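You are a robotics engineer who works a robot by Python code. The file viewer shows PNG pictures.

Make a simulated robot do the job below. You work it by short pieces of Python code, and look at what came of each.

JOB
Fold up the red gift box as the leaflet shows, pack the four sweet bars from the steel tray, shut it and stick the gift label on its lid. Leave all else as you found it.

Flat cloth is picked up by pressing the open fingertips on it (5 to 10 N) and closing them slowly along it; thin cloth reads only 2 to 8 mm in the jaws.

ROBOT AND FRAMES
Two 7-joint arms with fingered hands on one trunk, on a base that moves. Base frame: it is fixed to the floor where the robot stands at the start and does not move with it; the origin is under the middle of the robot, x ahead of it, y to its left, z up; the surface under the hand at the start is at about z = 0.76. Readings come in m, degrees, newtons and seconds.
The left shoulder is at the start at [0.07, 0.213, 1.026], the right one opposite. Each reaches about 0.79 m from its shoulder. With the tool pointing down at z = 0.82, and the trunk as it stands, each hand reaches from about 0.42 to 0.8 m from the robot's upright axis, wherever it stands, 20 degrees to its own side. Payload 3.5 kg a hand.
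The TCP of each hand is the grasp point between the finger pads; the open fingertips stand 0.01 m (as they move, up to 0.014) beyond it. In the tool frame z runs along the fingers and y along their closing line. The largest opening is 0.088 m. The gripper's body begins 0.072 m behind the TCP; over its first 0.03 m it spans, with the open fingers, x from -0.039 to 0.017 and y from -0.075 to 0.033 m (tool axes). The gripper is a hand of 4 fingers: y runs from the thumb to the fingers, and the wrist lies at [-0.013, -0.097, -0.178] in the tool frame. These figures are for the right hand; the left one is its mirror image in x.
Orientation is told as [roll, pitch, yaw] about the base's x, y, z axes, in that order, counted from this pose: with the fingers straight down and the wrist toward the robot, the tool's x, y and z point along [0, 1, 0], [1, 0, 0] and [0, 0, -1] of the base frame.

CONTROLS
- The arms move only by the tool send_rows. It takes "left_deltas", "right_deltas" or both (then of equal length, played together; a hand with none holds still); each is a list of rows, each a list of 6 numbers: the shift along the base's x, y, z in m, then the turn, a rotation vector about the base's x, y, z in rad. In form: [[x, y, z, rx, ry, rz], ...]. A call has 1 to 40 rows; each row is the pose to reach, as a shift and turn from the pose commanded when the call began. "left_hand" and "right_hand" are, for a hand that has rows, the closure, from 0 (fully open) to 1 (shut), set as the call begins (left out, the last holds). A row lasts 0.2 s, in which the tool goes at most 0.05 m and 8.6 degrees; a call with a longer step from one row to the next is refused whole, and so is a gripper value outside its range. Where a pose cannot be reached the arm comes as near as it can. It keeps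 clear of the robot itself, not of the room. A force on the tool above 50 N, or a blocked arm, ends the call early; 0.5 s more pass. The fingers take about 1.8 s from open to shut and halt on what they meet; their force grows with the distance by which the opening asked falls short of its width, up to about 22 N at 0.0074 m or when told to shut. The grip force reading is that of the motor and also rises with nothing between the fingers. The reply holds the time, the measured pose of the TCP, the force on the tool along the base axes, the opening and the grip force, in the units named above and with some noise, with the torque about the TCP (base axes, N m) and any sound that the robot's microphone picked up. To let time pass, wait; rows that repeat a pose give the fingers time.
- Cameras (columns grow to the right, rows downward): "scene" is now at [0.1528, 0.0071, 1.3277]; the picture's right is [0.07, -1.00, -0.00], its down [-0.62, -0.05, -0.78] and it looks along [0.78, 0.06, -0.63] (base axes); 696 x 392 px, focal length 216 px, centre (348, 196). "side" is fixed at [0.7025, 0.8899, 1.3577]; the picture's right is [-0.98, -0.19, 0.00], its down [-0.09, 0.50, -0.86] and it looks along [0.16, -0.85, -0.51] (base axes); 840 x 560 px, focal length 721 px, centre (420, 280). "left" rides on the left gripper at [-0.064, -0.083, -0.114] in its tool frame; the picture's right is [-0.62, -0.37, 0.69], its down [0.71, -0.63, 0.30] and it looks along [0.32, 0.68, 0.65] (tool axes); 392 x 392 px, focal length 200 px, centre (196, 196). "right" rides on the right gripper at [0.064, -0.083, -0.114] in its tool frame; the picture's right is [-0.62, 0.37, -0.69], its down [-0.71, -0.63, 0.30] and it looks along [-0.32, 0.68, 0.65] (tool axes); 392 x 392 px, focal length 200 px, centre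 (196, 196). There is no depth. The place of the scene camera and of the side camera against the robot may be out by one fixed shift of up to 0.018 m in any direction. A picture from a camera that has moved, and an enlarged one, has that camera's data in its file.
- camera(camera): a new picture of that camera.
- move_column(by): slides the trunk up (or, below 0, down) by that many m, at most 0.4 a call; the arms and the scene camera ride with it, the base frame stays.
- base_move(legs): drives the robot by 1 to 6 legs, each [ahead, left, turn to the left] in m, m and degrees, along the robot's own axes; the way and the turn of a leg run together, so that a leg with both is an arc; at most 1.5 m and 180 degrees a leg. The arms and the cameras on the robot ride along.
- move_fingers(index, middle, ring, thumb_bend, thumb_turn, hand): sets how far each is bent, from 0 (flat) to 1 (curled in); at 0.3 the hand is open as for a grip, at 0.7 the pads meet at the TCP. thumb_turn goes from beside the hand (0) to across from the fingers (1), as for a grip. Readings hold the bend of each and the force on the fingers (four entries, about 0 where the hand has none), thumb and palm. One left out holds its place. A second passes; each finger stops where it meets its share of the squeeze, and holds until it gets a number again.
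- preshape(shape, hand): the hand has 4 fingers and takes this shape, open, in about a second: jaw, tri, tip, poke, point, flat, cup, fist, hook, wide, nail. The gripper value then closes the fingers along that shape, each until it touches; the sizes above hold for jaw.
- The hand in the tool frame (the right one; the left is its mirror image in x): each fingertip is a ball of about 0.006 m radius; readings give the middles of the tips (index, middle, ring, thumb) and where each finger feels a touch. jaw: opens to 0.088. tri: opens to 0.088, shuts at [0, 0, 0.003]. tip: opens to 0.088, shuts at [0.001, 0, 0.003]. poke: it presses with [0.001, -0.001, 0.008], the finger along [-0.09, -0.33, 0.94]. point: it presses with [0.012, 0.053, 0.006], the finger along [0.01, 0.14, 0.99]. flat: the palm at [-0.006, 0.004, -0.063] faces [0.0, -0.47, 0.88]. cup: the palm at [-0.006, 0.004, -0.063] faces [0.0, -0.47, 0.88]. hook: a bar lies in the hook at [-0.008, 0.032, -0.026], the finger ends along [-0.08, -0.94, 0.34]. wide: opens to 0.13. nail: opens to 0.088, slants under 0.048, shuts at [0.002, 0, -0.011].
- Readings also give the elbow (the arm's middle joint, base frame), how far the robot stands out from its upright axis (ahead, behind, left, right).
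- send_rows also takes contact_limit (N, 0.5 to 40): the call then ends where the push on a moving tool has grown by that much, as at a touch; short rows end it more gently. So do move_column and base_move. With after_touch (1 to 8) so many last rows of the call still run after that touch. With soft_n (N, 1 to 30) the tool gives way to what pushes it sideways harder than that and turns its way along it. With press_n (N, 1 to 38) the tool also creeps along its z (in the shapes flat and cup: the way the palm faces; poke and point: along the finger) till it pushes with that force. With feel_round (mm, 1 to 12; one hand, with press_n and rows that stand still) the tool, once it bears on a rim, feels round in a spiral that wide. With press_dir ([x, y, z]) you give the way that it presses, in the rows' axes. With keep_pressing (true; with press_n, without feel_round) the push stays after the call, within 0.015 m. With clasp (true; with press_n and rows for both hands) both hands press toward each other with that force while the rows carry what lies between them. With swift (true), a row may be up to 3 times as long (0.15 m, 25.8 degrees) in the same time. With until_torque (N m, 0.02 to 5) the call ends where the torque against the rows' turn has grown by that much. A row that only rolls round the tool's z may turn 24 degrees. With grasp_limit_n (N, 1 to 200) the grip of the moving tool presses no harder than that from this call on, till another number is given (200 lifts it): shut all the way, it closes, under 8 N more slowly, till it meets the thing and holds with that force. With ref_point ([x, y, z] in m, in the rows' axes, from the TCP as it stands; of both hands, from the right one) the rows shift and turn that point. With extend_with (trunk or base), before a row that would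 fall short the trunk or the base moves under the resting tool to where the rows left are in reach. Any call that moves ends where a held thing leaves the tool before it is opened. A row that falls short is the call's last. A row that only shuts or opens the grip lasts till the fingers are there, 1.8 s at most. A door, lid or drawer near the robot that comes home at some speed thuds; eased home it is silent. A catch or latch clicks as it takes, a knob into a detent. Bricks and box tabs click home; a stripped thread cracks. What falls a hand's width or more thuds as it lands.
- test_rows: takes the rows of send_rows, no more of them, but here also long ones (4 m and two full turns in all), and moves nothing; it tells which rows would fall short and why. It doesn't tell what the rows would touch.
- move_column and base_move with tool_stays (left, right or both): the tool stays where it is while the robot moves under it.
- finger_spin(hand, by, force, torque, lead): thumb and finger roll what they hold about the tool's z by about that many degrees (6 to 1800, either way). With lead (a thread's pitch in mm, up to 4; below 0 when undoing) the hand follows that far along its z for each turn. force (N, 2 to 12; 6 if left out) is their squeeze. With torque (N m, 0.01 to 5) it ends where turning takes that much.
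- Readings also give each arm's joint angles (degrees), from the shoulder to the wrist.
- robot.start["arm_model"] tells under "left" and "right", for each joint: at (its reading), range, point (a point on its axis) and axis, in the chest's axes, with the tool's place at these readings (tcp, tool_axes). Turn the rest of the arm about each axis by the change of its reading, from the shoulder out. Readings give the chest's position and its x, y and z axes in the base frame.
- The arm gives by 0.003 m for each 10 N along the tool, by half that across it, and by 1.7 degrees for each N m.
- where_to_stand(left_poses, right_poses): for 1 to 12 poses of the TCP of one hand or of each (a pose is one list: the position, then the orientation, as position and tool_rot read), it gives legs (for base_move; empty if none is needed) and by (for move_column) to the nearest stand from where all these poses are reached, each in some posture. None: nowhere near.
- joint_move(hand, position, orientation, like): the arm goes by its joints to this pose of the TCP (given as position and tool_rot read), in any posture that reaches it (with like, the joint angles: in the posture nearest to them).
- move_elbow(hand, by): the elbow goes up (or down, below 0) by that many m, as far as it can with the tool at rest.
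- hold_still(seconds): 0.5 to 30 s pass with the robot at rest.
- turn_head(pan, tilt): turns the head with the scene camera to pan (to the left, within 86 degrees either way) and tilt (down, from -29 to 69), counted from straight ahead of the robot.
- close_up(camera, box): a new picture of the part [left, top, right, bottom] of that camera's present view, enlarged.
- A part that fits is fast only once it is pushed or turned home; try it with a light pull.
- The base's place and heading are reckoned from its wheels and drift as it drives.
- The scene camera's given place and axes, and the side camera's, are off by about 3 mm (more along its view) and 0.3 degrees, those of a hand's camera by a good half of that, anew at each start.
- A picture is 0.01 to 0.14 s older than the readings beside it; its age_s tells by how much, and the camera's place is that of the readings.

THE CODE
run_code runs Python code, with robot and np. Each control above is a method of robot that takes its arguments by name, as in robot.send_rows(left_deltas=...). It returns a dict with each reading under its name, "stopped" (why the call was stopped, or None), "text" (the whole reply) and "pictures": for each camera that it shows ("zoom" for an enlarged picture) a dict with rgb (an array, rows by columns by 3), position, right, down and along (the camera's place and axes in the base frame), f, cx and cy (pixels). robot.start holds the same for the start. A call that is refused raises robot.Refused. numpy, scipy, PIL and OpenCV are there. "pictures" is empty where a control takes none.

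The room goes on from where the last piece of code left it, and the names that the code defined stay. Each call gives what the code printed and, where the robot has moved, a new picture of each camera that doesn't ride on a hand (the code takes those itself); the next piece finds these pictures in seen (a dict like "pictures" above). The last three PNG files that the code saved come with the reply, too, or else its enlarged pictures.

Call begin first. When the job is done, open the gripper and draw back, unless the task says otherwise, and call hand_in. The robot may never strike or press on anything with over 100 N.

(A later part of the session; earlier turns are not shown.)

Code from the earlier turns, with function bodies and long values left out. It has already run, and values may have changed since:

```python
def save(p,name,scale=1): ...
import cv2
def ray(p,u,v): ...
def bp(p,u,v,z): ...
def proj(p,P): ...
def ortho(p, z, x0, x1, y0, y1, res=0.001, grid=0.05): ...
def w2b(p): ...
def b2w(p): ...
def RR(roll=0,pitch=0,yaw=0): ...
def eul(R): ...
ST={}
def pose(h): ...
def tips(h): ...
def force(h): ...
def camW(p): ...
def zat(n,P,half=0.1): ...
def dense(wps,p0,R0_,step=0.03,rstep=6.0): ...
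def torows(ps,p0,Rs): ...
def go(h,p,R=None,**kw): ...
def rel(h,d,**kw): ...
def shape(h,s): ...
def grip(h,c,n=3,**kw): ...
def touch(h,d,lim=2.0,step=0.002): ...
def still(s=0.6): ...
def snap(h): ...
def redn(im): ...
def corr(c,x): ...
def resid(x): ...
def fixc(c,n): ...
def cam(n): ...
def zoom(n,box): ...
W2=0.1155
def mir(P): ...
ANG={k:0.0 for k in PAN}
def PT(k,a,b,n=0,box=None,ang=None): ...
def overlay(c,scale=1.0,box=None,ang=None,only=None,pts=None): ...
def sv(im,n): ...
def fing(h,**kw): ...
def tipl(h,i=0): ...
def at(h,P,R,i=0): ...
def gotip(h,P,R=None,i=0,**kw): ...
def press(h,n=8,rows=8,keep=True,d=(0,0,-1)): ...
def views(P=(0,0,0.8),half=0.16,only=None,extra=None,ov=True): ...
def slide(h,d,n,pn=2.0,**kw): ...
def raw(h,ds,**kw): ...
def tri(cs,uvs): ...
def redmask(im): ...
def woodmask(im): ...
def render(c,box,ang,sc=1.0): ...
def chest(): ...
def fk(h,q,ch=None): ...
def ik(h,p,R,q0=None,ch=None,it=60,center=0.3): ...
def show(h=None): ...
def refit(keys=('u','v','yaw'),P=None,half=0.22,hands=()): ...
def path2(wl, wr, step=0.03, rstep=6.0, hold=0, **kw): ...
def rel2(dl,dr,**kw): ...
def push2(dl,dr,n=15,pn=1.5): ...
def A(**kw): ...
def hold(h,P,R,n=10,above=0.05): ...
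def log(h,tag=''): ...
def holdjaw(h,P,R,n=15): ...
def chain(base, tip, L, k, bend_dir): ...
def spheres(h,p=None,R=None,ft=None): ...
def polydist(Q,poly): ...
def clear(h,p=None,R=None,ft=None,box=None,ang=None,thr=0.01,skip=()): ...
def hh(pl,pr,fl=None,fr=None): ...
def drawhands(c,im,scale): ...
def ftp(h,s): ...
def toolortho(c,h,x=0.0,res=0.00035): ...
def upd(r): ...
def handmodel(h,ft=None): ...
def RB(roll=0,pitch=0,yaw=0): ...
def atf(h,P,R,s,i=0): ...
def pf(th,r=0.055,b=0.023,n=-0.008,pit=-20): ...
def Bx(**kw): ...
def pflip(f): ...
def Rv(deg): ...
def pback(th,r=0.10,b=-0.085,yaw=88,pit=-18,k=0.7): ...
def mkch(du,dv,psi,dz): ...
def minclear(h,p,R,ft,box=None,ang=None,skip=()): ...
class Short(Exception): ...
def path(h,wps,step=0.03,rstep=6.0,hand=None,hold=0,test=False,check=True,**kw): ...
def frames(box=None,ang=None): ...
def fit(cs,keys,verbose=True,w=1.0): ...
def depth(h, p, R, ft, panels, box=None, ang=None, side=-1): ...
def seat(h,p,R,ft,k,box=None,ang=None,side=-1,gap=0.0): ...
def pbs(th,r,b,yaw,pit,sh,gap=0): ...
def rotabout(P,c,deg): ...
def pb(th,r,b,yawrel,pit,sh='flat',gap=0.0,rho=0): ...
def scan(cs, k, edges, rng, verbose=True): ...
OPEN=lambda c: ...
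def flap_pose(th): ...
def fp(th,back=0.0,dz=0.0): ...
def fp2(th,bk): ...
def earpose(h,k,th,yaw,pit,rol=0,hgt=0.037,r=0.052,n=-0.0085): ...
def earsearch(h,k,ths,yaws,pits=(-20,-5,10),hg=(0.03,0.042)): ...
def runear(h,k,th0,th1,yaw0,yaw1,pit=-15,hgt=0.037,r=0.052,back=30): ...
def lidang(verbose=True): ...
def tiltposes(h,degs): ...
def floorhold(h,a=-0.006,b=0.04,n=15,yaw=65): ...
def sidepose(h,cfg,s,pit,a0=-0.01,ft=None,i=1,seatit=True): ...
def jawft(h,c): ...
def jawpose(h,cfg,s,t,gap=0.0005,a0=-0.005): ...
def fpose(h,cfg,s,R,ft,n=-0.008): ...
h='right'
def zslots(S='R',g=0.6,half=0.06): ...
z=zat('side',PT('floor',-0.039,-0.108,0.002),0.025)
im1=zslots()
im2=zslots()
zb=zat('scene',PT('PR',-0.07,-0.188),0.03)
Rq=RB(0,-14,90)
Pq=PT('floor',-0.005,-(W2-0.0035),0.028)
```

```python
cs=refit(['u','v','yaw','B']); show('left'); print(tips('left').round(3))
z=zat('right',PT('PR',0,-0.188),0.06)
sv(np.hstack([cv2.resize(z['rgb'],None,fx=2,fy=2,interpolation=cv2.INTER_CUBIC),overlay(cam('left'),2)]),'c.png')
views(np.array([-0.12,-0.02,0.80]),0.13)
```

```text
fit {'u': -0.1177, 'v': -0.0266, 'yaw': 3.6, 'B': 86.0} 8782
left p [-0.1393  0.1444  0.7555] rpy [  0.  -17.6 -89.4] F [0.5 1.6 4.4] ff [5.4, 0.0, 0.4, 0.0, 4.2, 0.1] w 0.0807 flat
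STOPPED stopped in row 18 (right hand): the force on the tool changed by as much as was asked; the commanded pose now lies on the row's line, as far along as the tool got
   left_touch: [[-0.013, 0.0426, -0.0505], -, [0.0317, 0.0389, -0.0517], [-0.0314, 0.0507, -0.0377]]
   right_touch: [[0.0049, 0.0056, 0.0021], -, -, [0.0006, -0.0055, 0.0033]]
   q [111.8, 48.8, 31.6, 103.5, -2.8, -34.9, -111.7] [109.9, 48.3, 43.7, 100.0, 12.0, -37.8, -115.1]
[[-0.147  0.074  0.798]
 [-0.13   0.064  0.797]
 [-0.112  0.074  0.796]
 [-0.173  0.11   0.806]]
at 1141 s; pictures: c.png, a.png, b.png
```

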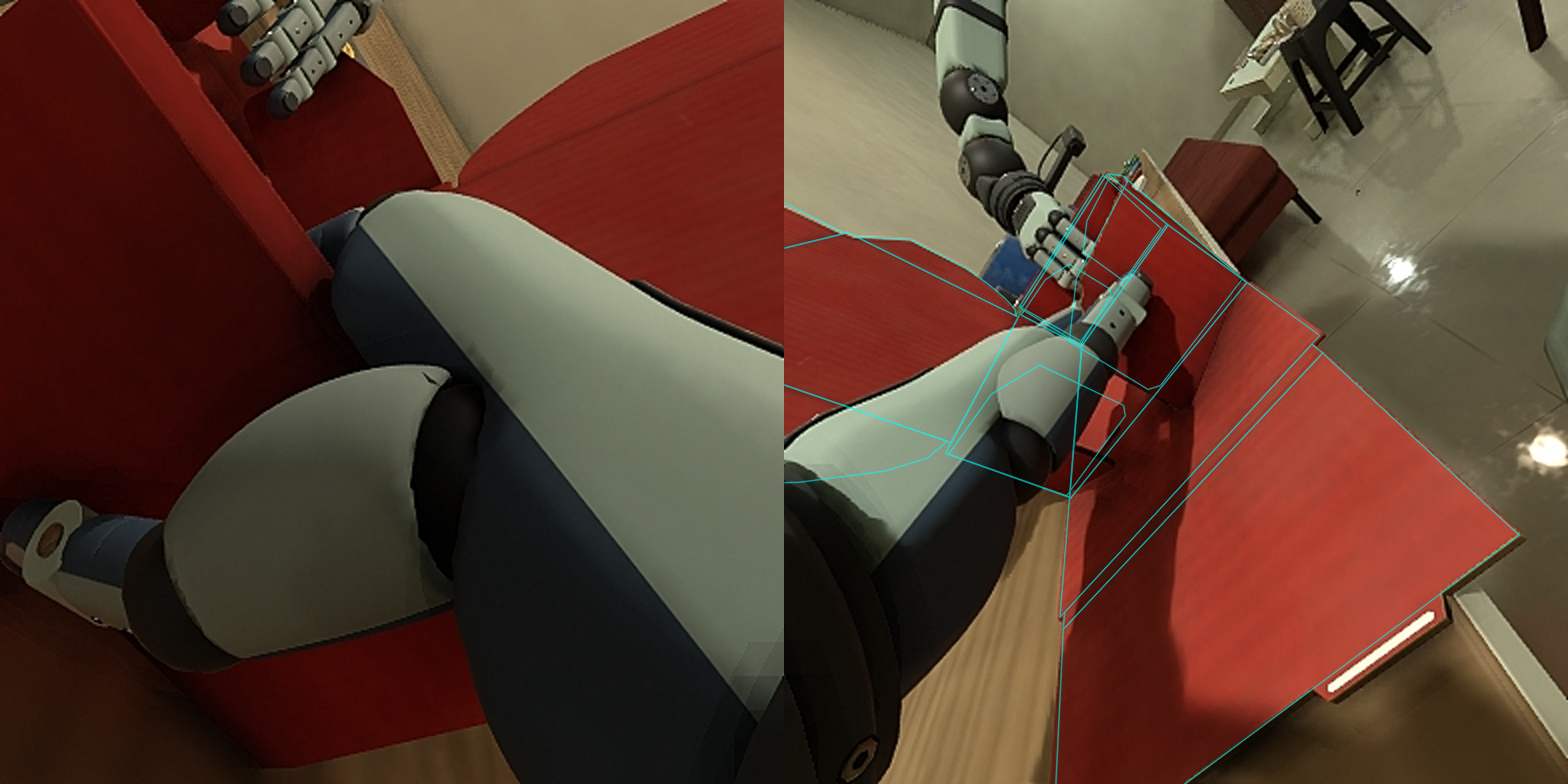

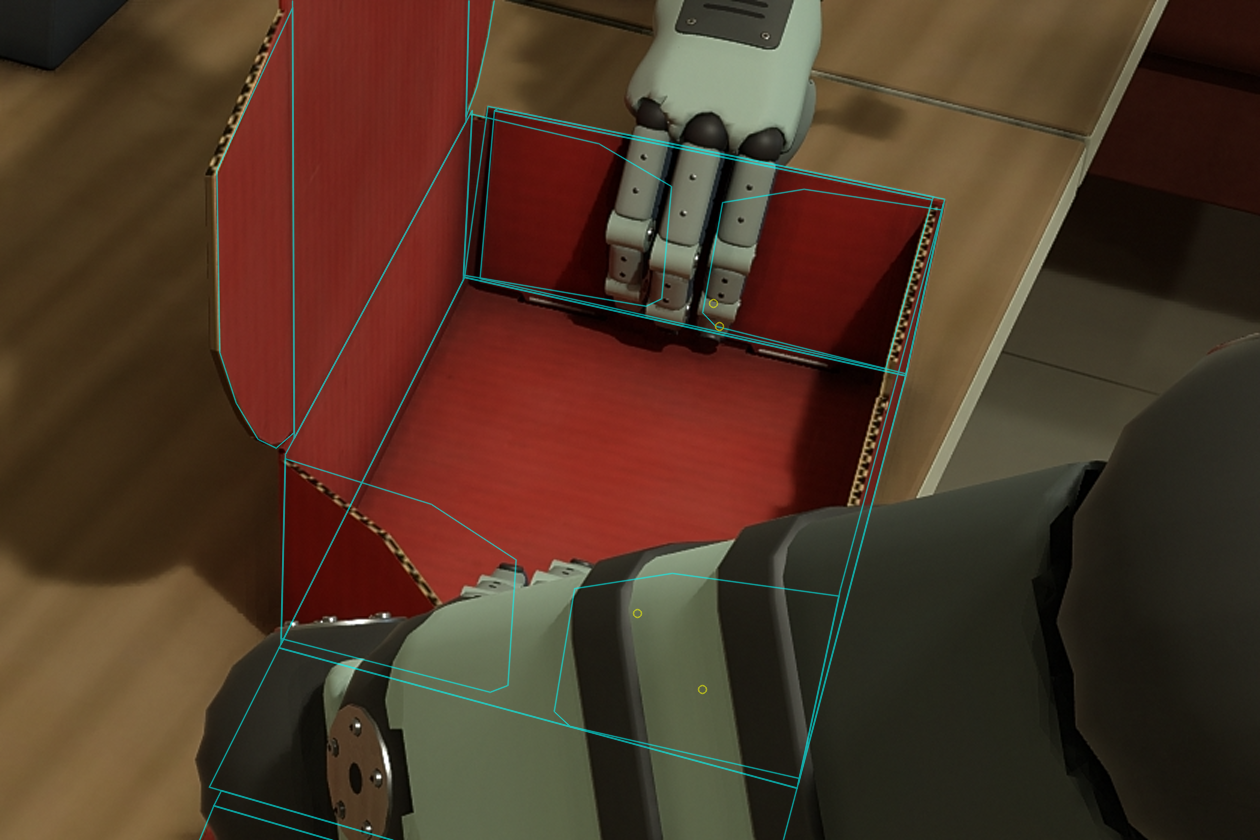

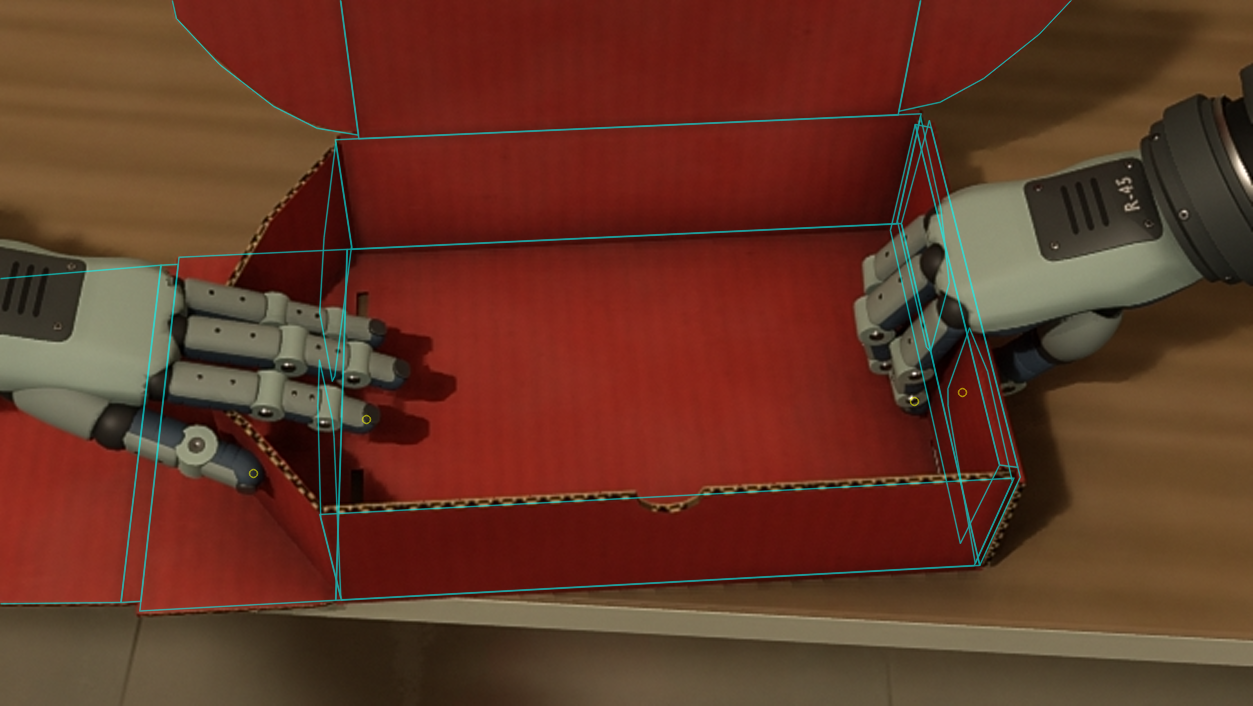

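```python
rel('left',[0,0,0.012],step=0.003); log('left'); rel('left',[0,0.004,0.03],step=0.005); log('left'); rel('left',[0,0,0.06])
shape('left','point'); still(1.0)
ANG.update(eFL=60,eBL=60)
cs=refit(['u','v','yaw','B','F'])
T=tips('right'); mid=(T[0]+T[3])/2; print(mid, PT('floor',0,-0.112,0))
for yaw,pit in((-80,-15),(-80,-25),(-70,-20),(-90,-20)):
    pl=at('left',PT('floor',-0.053,-0.1115,0.081),RB(0,pit,yaw)); print(yaw,pit,ik('left',*pl)[1:],hh(pl,pose('right')),clear('left',*pl,thr=0.02))
views(np.array([-0.12,-0.02,0.80]),0.15)
```

```text
F [-0.9  0.3 -0.4] ff [3.9, 0.0, 0.1, 0.0, 4.2, 0.0] hold [ 0.2 -0.4 -0.4]
 F [-0.8  0.6 -0.1] ff [0.0, 0.0, 0.1, 0.0, 0.1, 0.0] hold [ 0.9 -0.3  0.5]
fit {'u': -0.1187, 'v': -0.0249, 'yaw': 4.1, 'B': 86.0, 'F': 89.8} 7303
[-0.1218 -0.1379  0.7719] [-0.1106 -0.1367  0.763 ]
-80 -15 (np.float64(2.833924464077117e-16), np.float64(2.953520683252489e-14), np.float64(28.734648690457163)) ('i3', 'palm', 20) {'F': ('t2', 17), 'eFR': ('i3', 10), 'SR': ('i3', 6), 'PR': ('i3', 2), 'IR': ('i3', 3)}
-80 -25 (np.float64(2.607399605677454e-16), np.float64(1.0032970771174318e-14), np.float64(27.52775263476778)) ('i3', 'palm', 21) {'F': ('t2', 10), 'eFR': ('i3', 10), 'SR': ('i3', 6), 'PR': ('i3', 2), 'IR': ('i3', 3)}
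-70 -20 (np.float64(2.7894008272968645e-16), np.float64(1.5729182306225335e-14), np.float64(21.47943499212468)) ('i3', 'i1', 21) {'F': ('t2', 9), 'eFR': ('i3', 10), 'SR': ('i3', 6), 'PR': ('i3', 2), 'IR': ('i3', 3)}
-90 -20 (np.float64(2.633125101432526e-16), np.float64(1.765804666947833e-14), np.float64(35.55131910085302)) ('i3', 'palm', 20) {'F': ('i3', 19), 'eFR': ('i3', 10), 'SR': ('i3', 6), 'PR': ('i3', 2), 'IR': ('i3', 3)}
at 1148 s; pictures: scene, side, a.png, b.png
```

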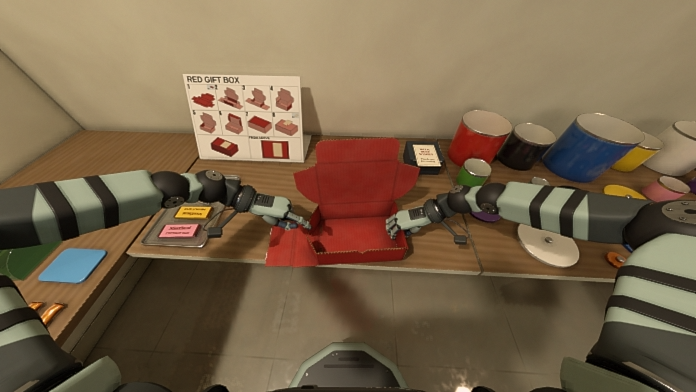

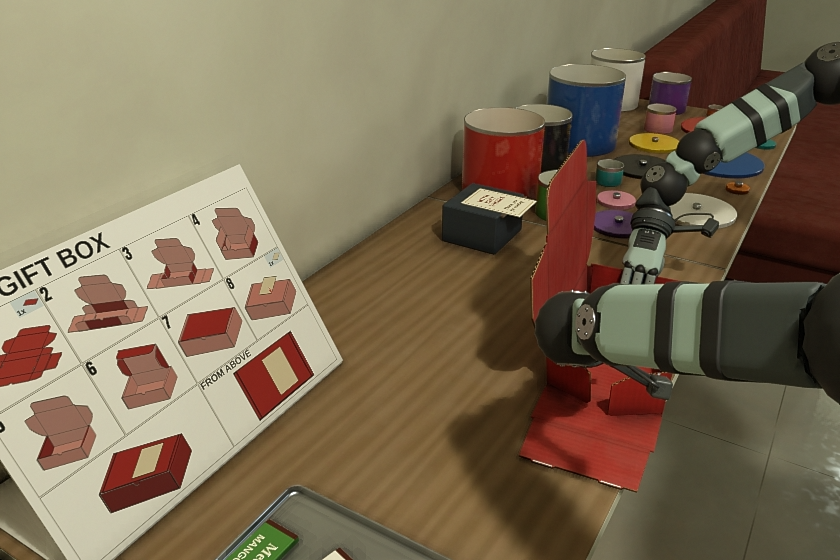

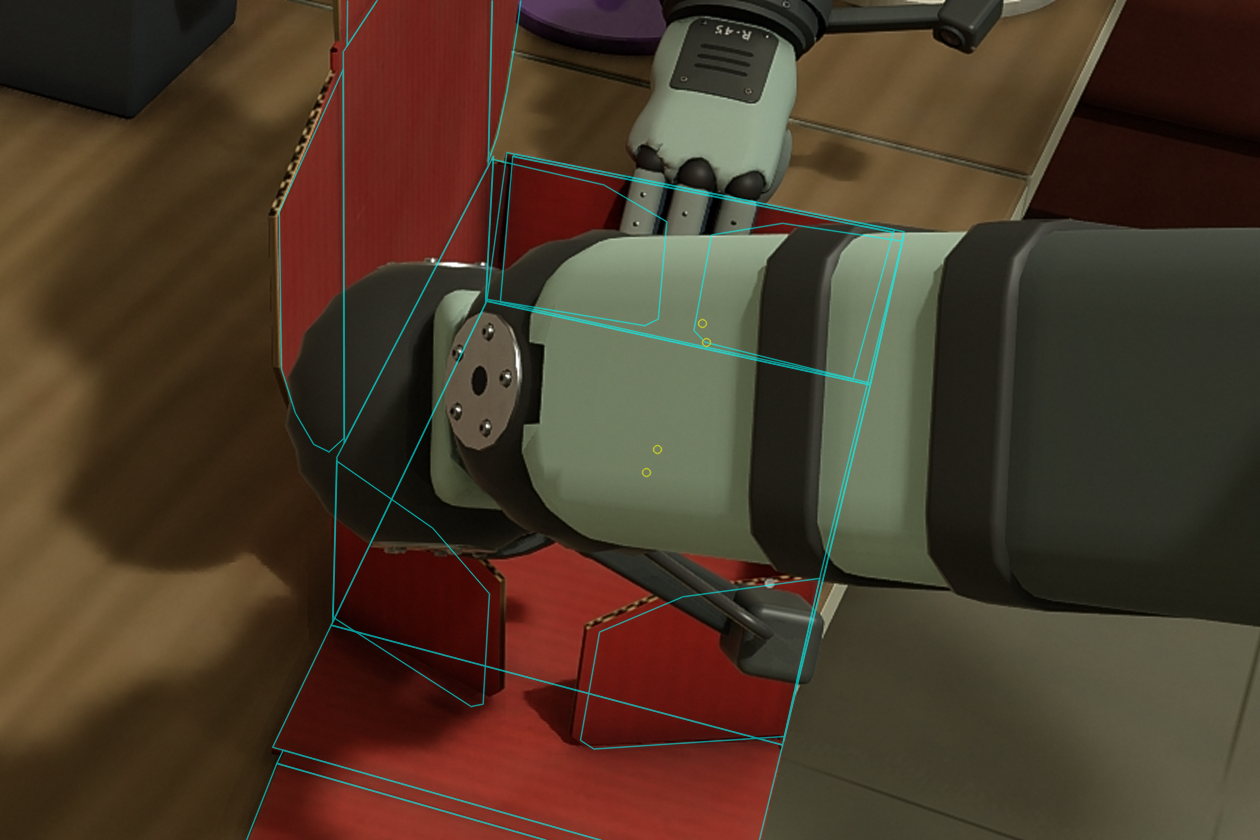

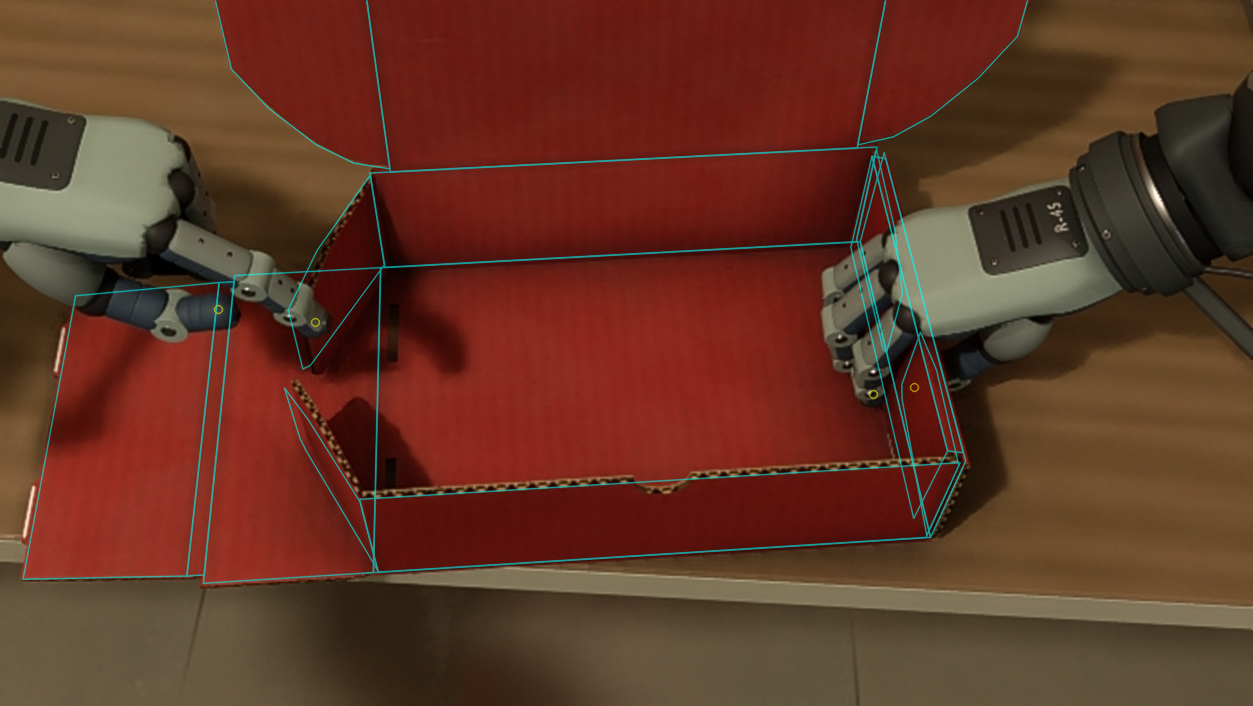

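```python
ANG.update(eFL=63,eBL=65,F=91)
Rl=RB(0,-15,-88)
Pt=PT('floor',-0.05,-0.1125,0.074+0.006)
path('left',[at('left',Pt+[0,0.05,0.04],Rl),at('left',Pt+[0,0,0.02],Rl)],step=0.025)
go('left',*at('left',Pt+[0,0,0.004],Rl),step=0.005,hold=2)
z=zat('scene',Pt,0.035); z2=zat('right',Pt,0.035)
sv(np.hstack([overlay(z,1.5,only=['PR'],pts=tips('left')[:1]),overlay(z2,1.5,only=['PR'],pts=tips('left')[:1])]),'a.png')
```

```text
at 1152 s; pictures: scene, side, a.png
```

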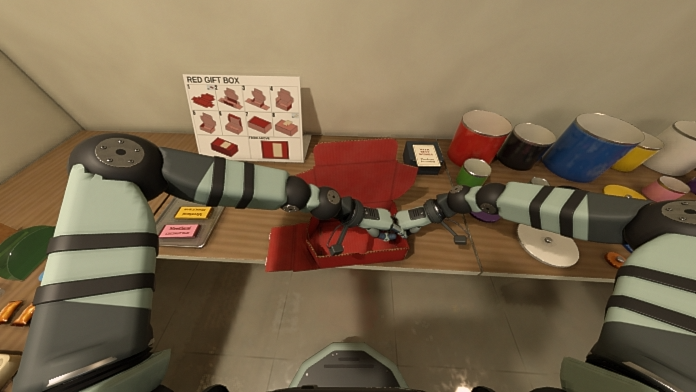

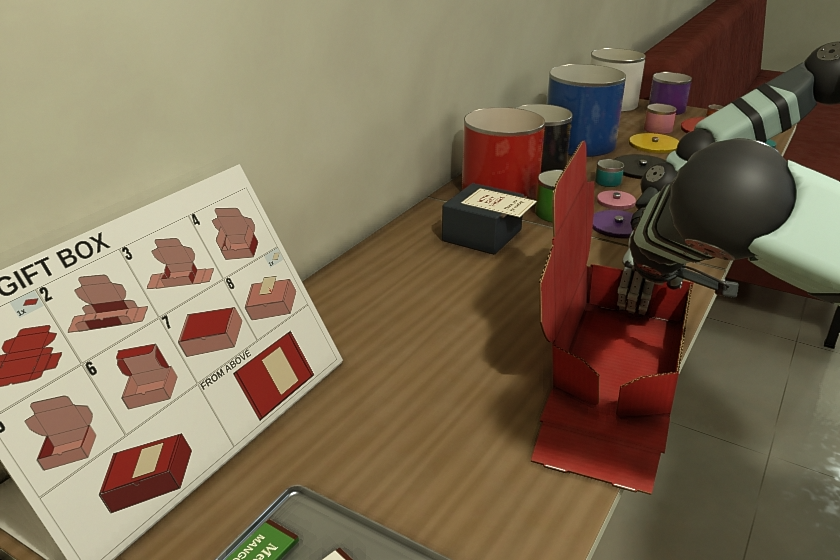

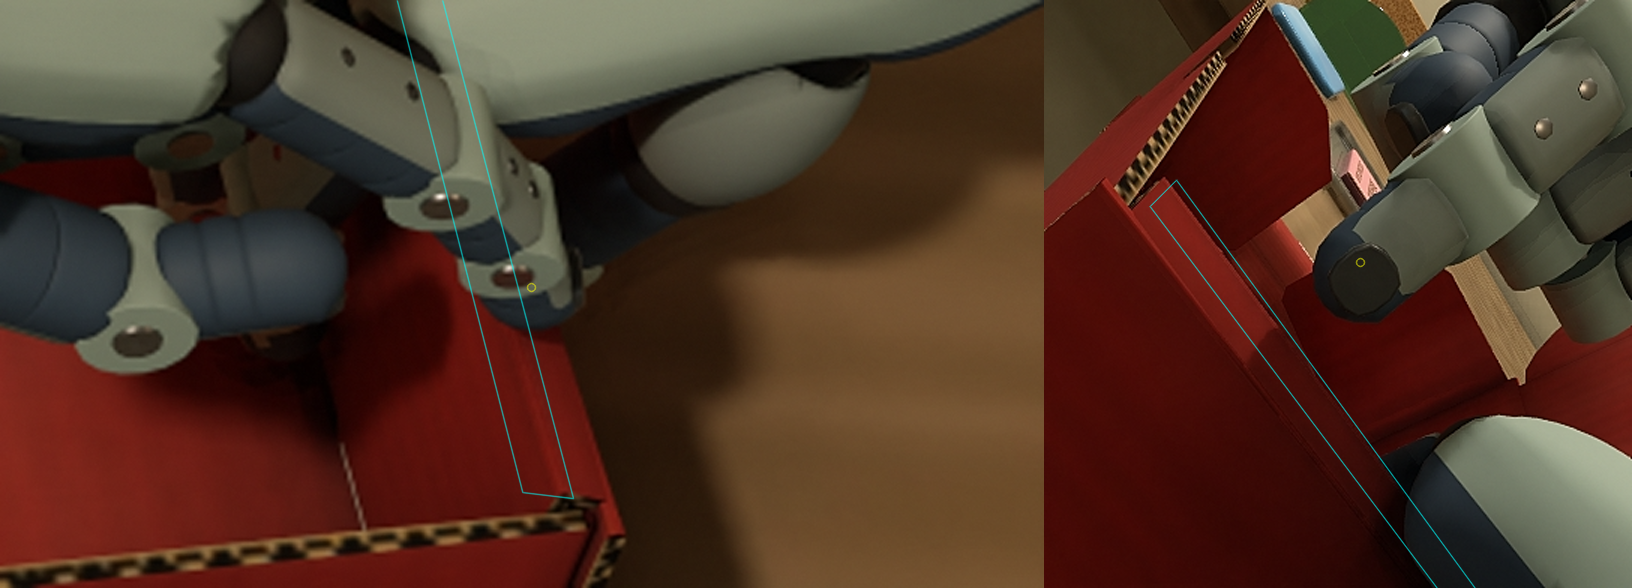

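```python
rel('left',[0,-0.0015,0],step=0.001,hold=1)
touch('left',[0,0,-0.012],2,0.001); print(tips('left')[0]); log('left')
ims=[]
for n in (8,15):
    r=press('left',n,7,keep=True); log('left',n); print(tips('left')[0].round(4),[k for k in r if 'left' not in k and 'right' not in k])
    ims.append(zat('side',PT('floor',0.039,-0.108,0.002),0.03)['rgb'])
sv(np.clip(255*(np.hstack(ims)/255.)**0.5,0,255).astype(np.uint8),'a.png')
z=zat('scene',Pt,0.035); sv(cv2.resize(z['rgb'],None,fx=1.5,fy=1.5),'b.png')
```

```text
stopped: stopped in row 9 (left hand): the force on the tool changed by as much as was asked; the c
[-0.1619 -0.1415  0.84  ]
 F [0.6 1.1 1.6] ff [2.0, 0.0, 0.0, 0.0, 0.1, 0.0] hold [-0.   0.1  0.4]
8 F [1.  0.3 7.5] ff [6.7, 0.0, 0.0, 0.0, 0.1, 0.1] hold [-0.5 -0.3  0.3]
[-0.161  -0.1445  0.8381] ['stopped', 'text', 'time_s', 'robot x, y, heading', 'stands out', 'chest position', 'chest axes', 'head pan, tilt', 'pictures']
15 F [ 0.3 -0.1 12.9] ff [12.2, 0.0, 0.1, 0.1, 0.0, 0.0] hold [-0.3 -1.   0.7]
[-0.1607 -0.1467  0.8364] ['stopped', 'text', 'time_s', 'robot x, y, heading', 'stands out', 'chest position', 'chest axes', 'head pan, tilt', 'pictures']
at 1159 s; pictures: scene, side, a.png, b.png
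```

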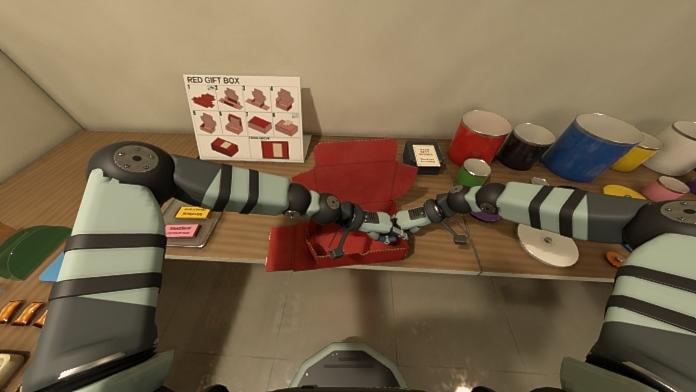

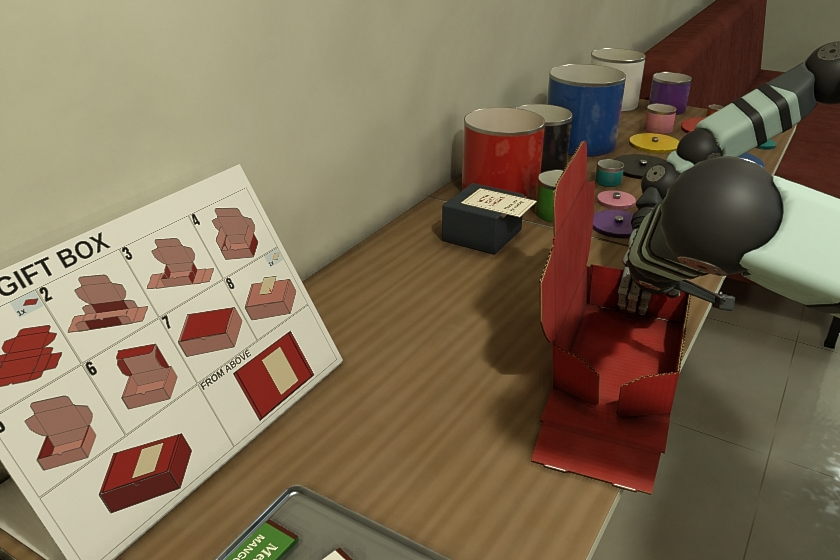

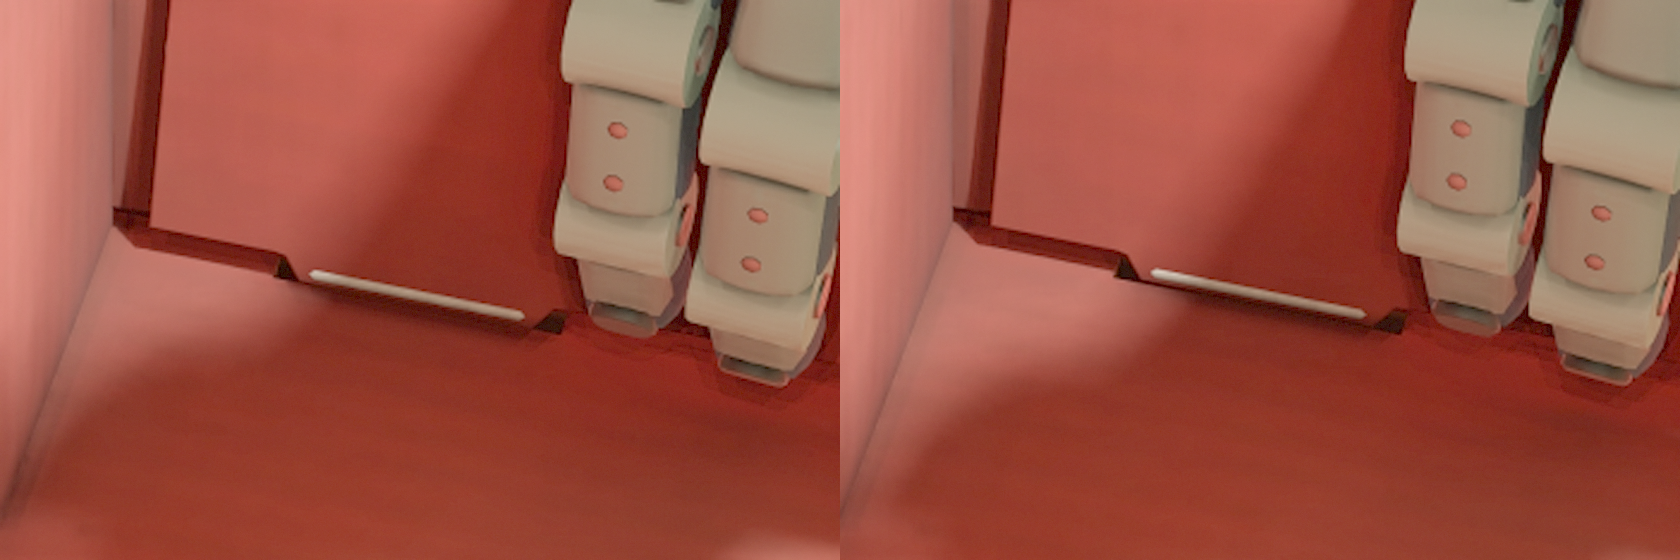

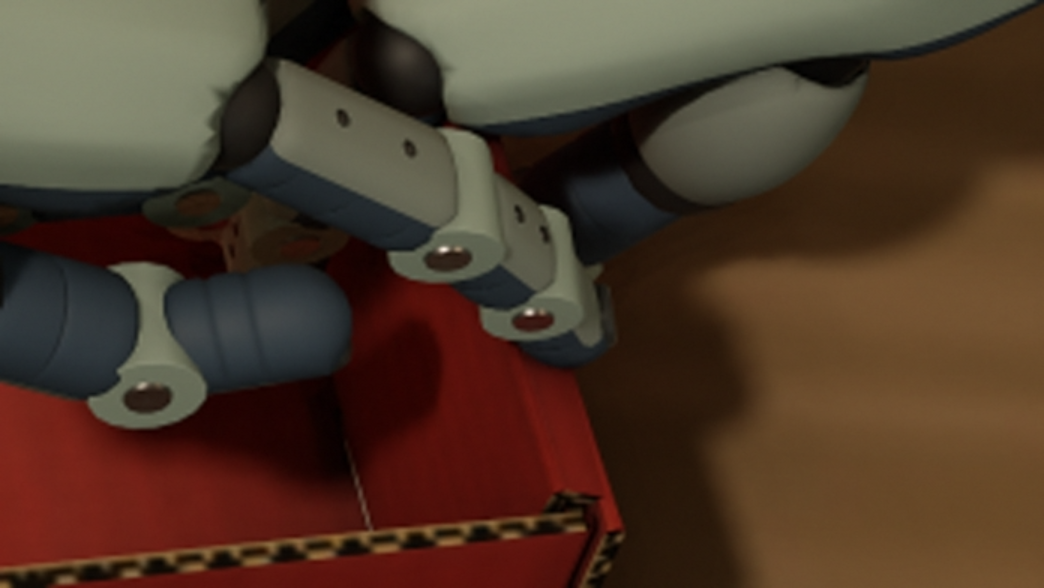

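```python
rel('left',[0,0,0.012],step=0.003)
cs=refit(['u','v','yaw','B'])
def orthoB(c,z,a0,a1,b0,b1,res):
    aa=np.arange(a1,a0,-res); bb=np.arange(b1,b0,-res); Aa,Bb=np.meshgrid(aa,bb,indexing='ij')
    R,t=frames()['floor']; P=np.stack([Aa,Bb,np.full_like(Aa,z)],-1)@R.T+t
    uv=proj(c,P).astype(np.float32); im=np.ascontiguousarray(cv2.remap(c['rgb'],uv[...,0],uv[...,1],cv2.INTER_CUBIC))
    im=np.clip(255*(im/255.)**0.6,0,255).astype(np.uint8)
    for b in np.arange(np.ceil(b0/0.01)*0.01,b1,0.01):
        x=int((b1-b)/res); cv2.line(im,(x,0),(x,12),(0,255,255),1); cv2.putText(im,'%d'%round(b*1000),(x+2,24),0,0.4,(255,255,255),1)
    for a in np.arange(np.ceil(a0/0.01)*0.01,a1,0.01):
        y=int((a1-a)/res); cv2.line(im,(0,y),(12,y),(0,255,255),1); cv2.putText(im,'%d'%round(a*1000),(14,y+4),0,0.4,(255,255,255),1)
    return im
z=zat('side',PT('floor',-0.03,0.19),0.075)
sv(orthoB(z,0,-0.09,0.0,0.10,0.275,0.000125),'a.png')
z=zat('side',PT('floor',-0.07,0.19),0.025); sv(np.clip(255*(z['rgb']/255.)**0.6,0,255).astype(np.uint8),'b.png')
z=zat('side',PT('floor',-0.04,0.258),0.025); sv(np.clip(255*(z['rgb']/255.)**0.6,0,255).astype(np.uint8),'c.png')
```

```text
fit {'u': -0.1222, 'v': -0.0249, 'yaw': 6.3, 'B': 86.3} 5461
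at 1161 s; pictures: scene, side, a.png, b.png, c.png
```

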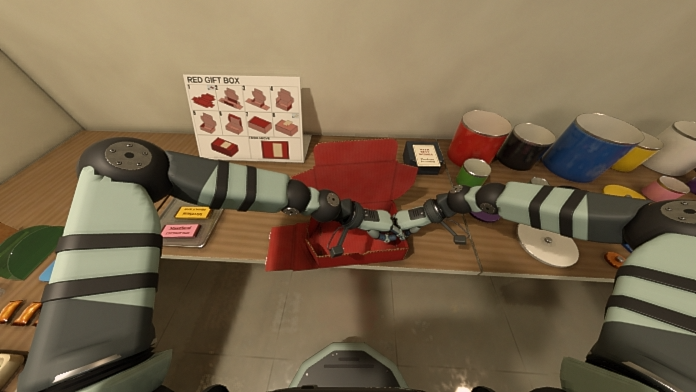

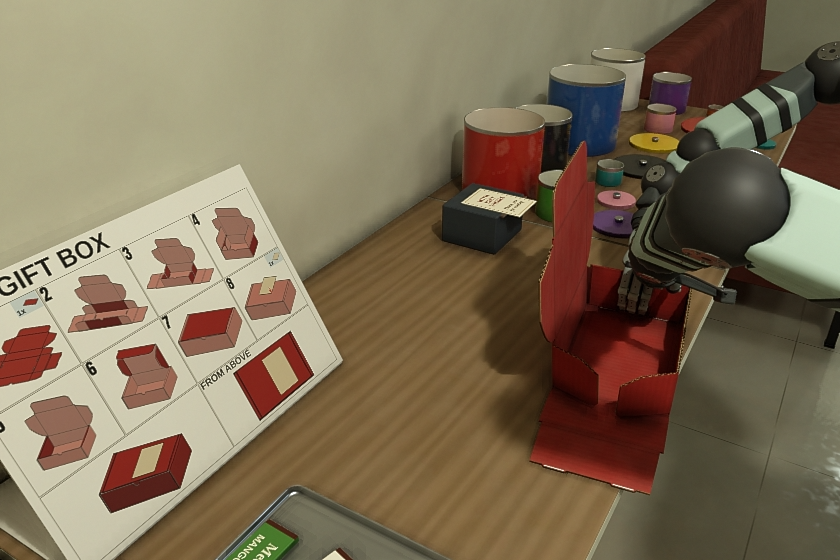

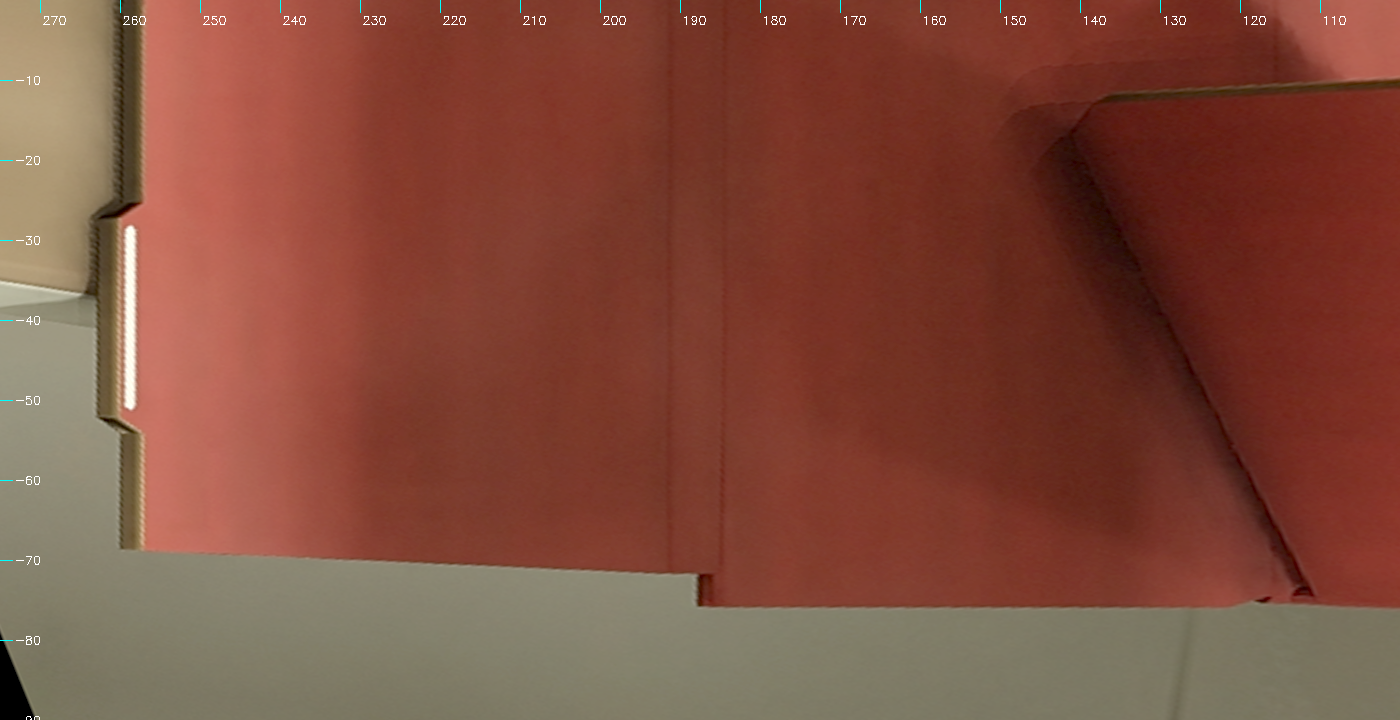

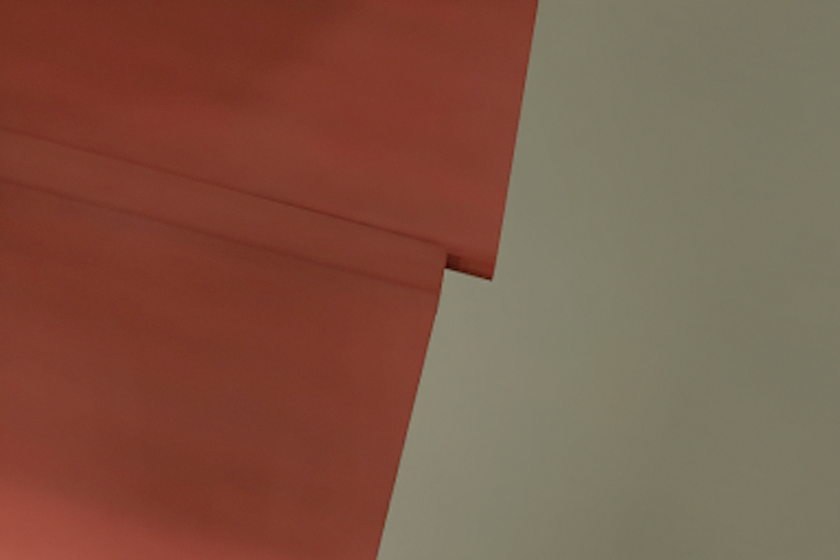

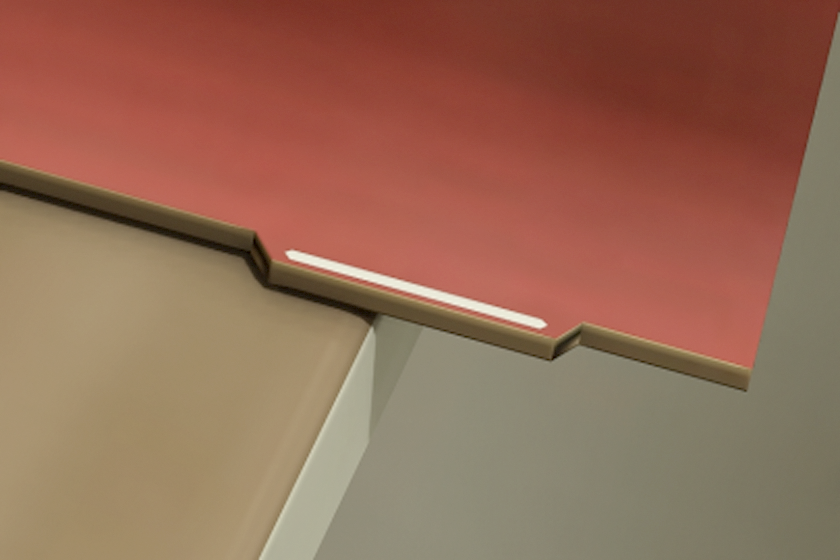

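```python
grip('right',0.92,3); log('right'); 
cs=refit(['u','v','yaw'])
Rl=RB(0,2,-90)
Pt=PT('floor',-0.05,-0.1105,0.074+0.006)
pl=at('left',Pt+[0,0,0.004],Rl); print(hh(pl,pose('right')),ik('left',*pl)[1:],clear('left',*pl))
go('left',*at('left',Pt+[0,0,0.012],Rl),step=0.005)
go('left',*pl,step=0.004,hold=2); print(tips('left')[0])
z=zat('scene',Pt,0.03); z2=zat('right',Pt,0.035); z3=zat('side',PT('floor',0.039,-0.108,0.002),0.03)
sv(np.hstack([overlay(z,1.5,only=['PR'],pts=tips('left')[:1]),overlay(z2,1.5,only=['PR'],pts=tips('left')[:1])]),'a.png'); sv(np.clip(255*(z3['rgb']/255.)**0.5,0,255).astype(np.uint8),'b.png')
```

```text
F [ 0.5 -1.4 -0.2] ff [1.5, 1.0, 0.0, 0.1, 3.4, 0.0] hold [-1.4  2.3  3.6]
fit {'u': -0.1225, 'v': -0.0262, 'yaw': 6.6} 5629
('i3', 'palm', 18) (np.float64(2.237726045655905e-16), np.float64(1.1215949415526743e-14), np.float64(34.54000365847292)) {'SR': ('i3', 9), 'PR': ('i3', 5), 'IR': ('i3', 6)}
[-0.1606 -0.1431  0.8448]
at 1166 s; pictures: scene, side, a.png, b.png
```

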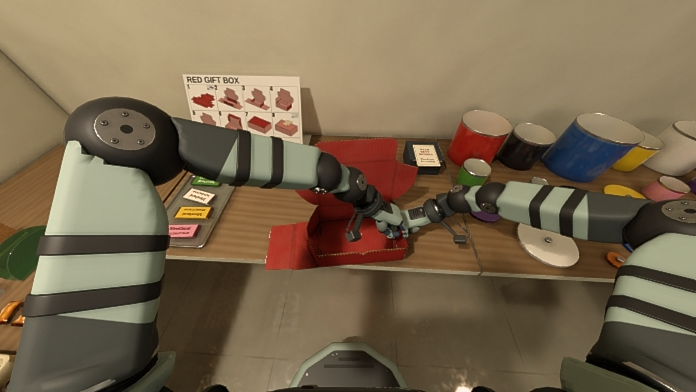

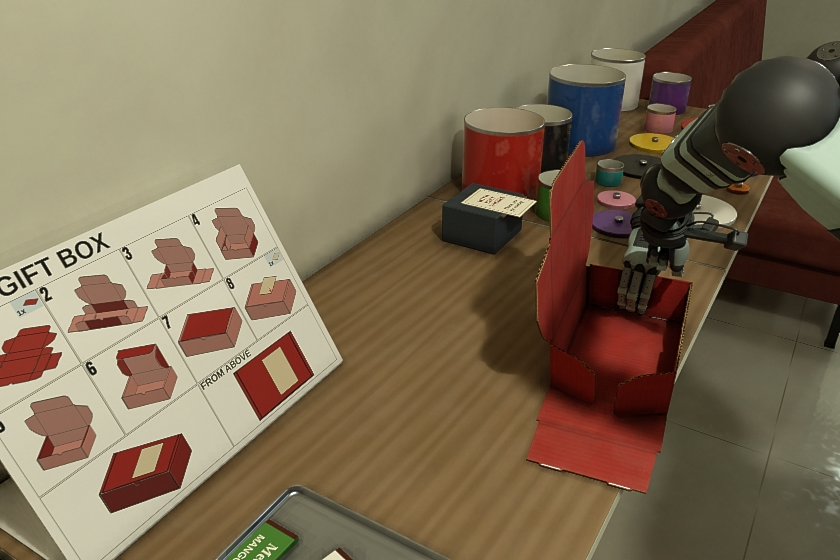

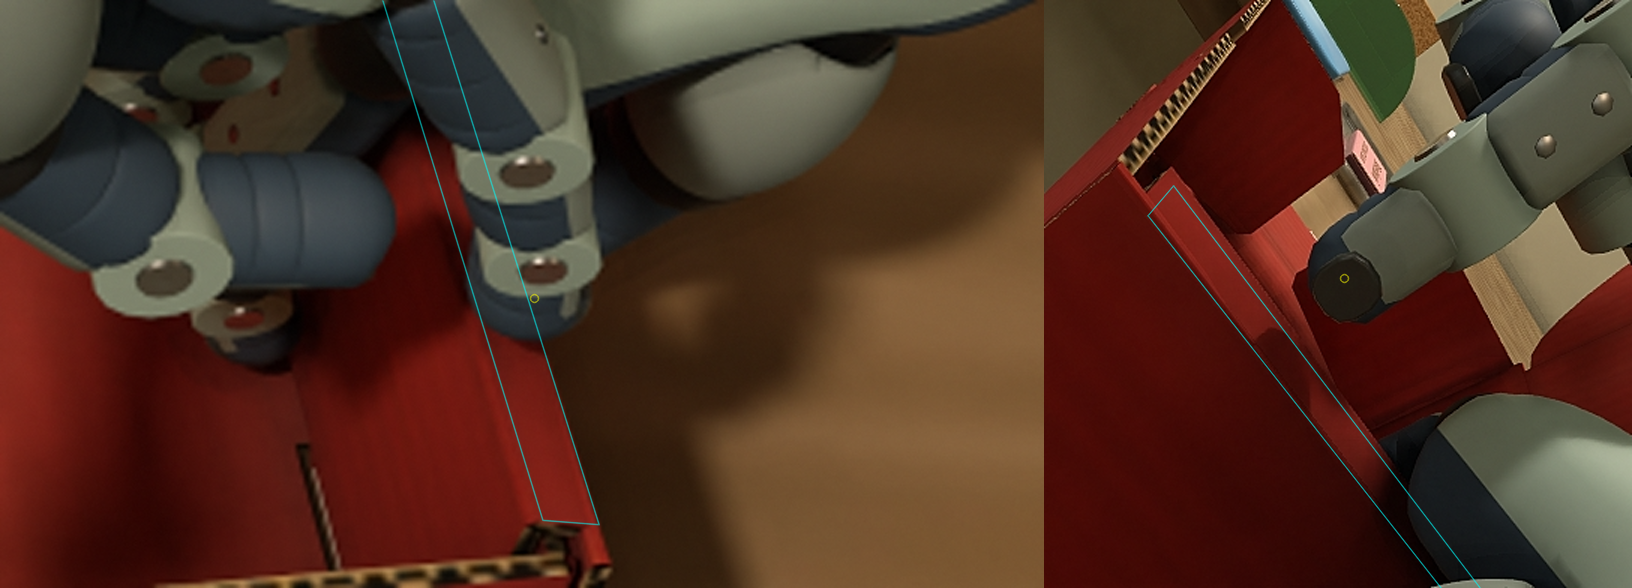

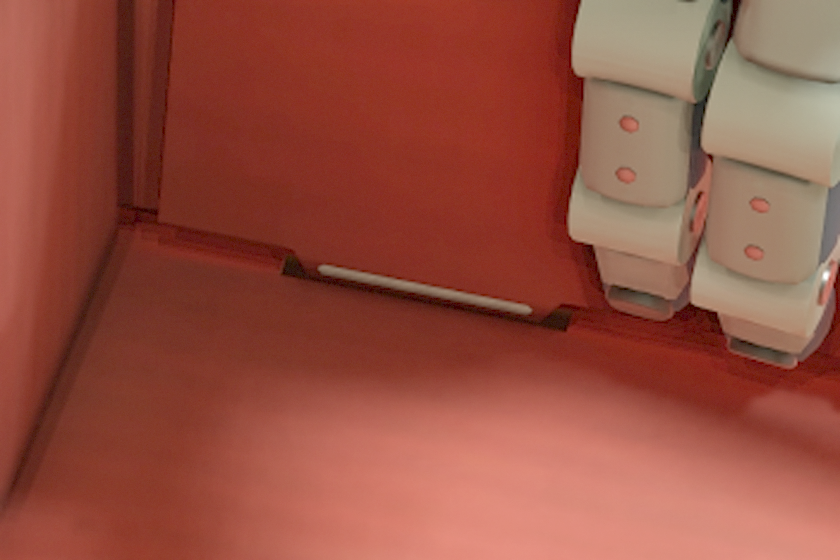

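```python
rel('left',[0,0.002,0],step=0.001,hold=1)
touch('left',[0,0,-0.012],2,0.001); print(tips('left')[0]); log('left')
ims=[];ims2=[]
for n in (6,12,18):
    r=press('left',n,7,keep=True); log('left',n); print(tips('left')[0].round(4),ST['right_finger forces'],[k for k in r if 'left' not in k and 'right' not in k][3:])
    ims.append(zat('side',PT('floor',0.039,-0.108,0.002),0.02)['rgb'][:,140:700]); ims2.append(zat('scene',Pt+[-0.01,0,-0.01],0.025)['rgb'][:,68:628])
sv(np.vstack([np.clip(255*(np.hstack(ims)/255.)**0.5,0,255).astype(np.uint8),np.hstack(ims2)]),'a.png')
```

```text
stopped: stopped in row 10 (left hand): the force on the tool changed by as much as was asked; the 
[-0.161  -0.1425  0.8378]
 F [-0.8 -0.6  0.9] ff [0.8, 0.0, 0.0, 0.0, 0.1, 0.0] hold [ 0.3 -0.1  0.3]
6 F [-0.3 -0.7  4.3] ff [4.7, 0.1, 0.1, 0.0, 0.0, 0.0] hold [1.  0.9 0.2]
[-0.1596 -0.1426  0.8378] [1.4, 0.7, 0.4, 0.1, 1.9, 0.0] ['robot x, y, heading', 'stands out', 'chest position', 'chest axes', 'head pan, tilt', 'pictures']
12 F [-0.9  1.4 11. ] ff [10.2, 0.0, 0.1, 0.0, 0.1, 0.0] hold [ 1.3 -0.5 -0.1]
[-0.1612 -0.145   0.836 ] [0.9, 0.6, 0.3, 0.1, 2.4, 0.0] ['robot x, y, heading', 'stands out', 'chest position', 'chest axes', 'head pan, tilt', 'pictures']
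18 F [-1.  -2.5  2.9] ff [3.6, 0.1, 0.0, 0.0, 0.0, 0.1] hold [1.1 2.2 0.1]
[-0.1596 -0.14    0.8135] [5.7, 0.1, 0.1, 0.0, 2.8, 0.0] ['robot x, y, heading', 'stands out', 'chest position', 'chest axes', 'head pan, tilt', 'pictures']
at 1174 s; pictures: scene, side, a.png
```

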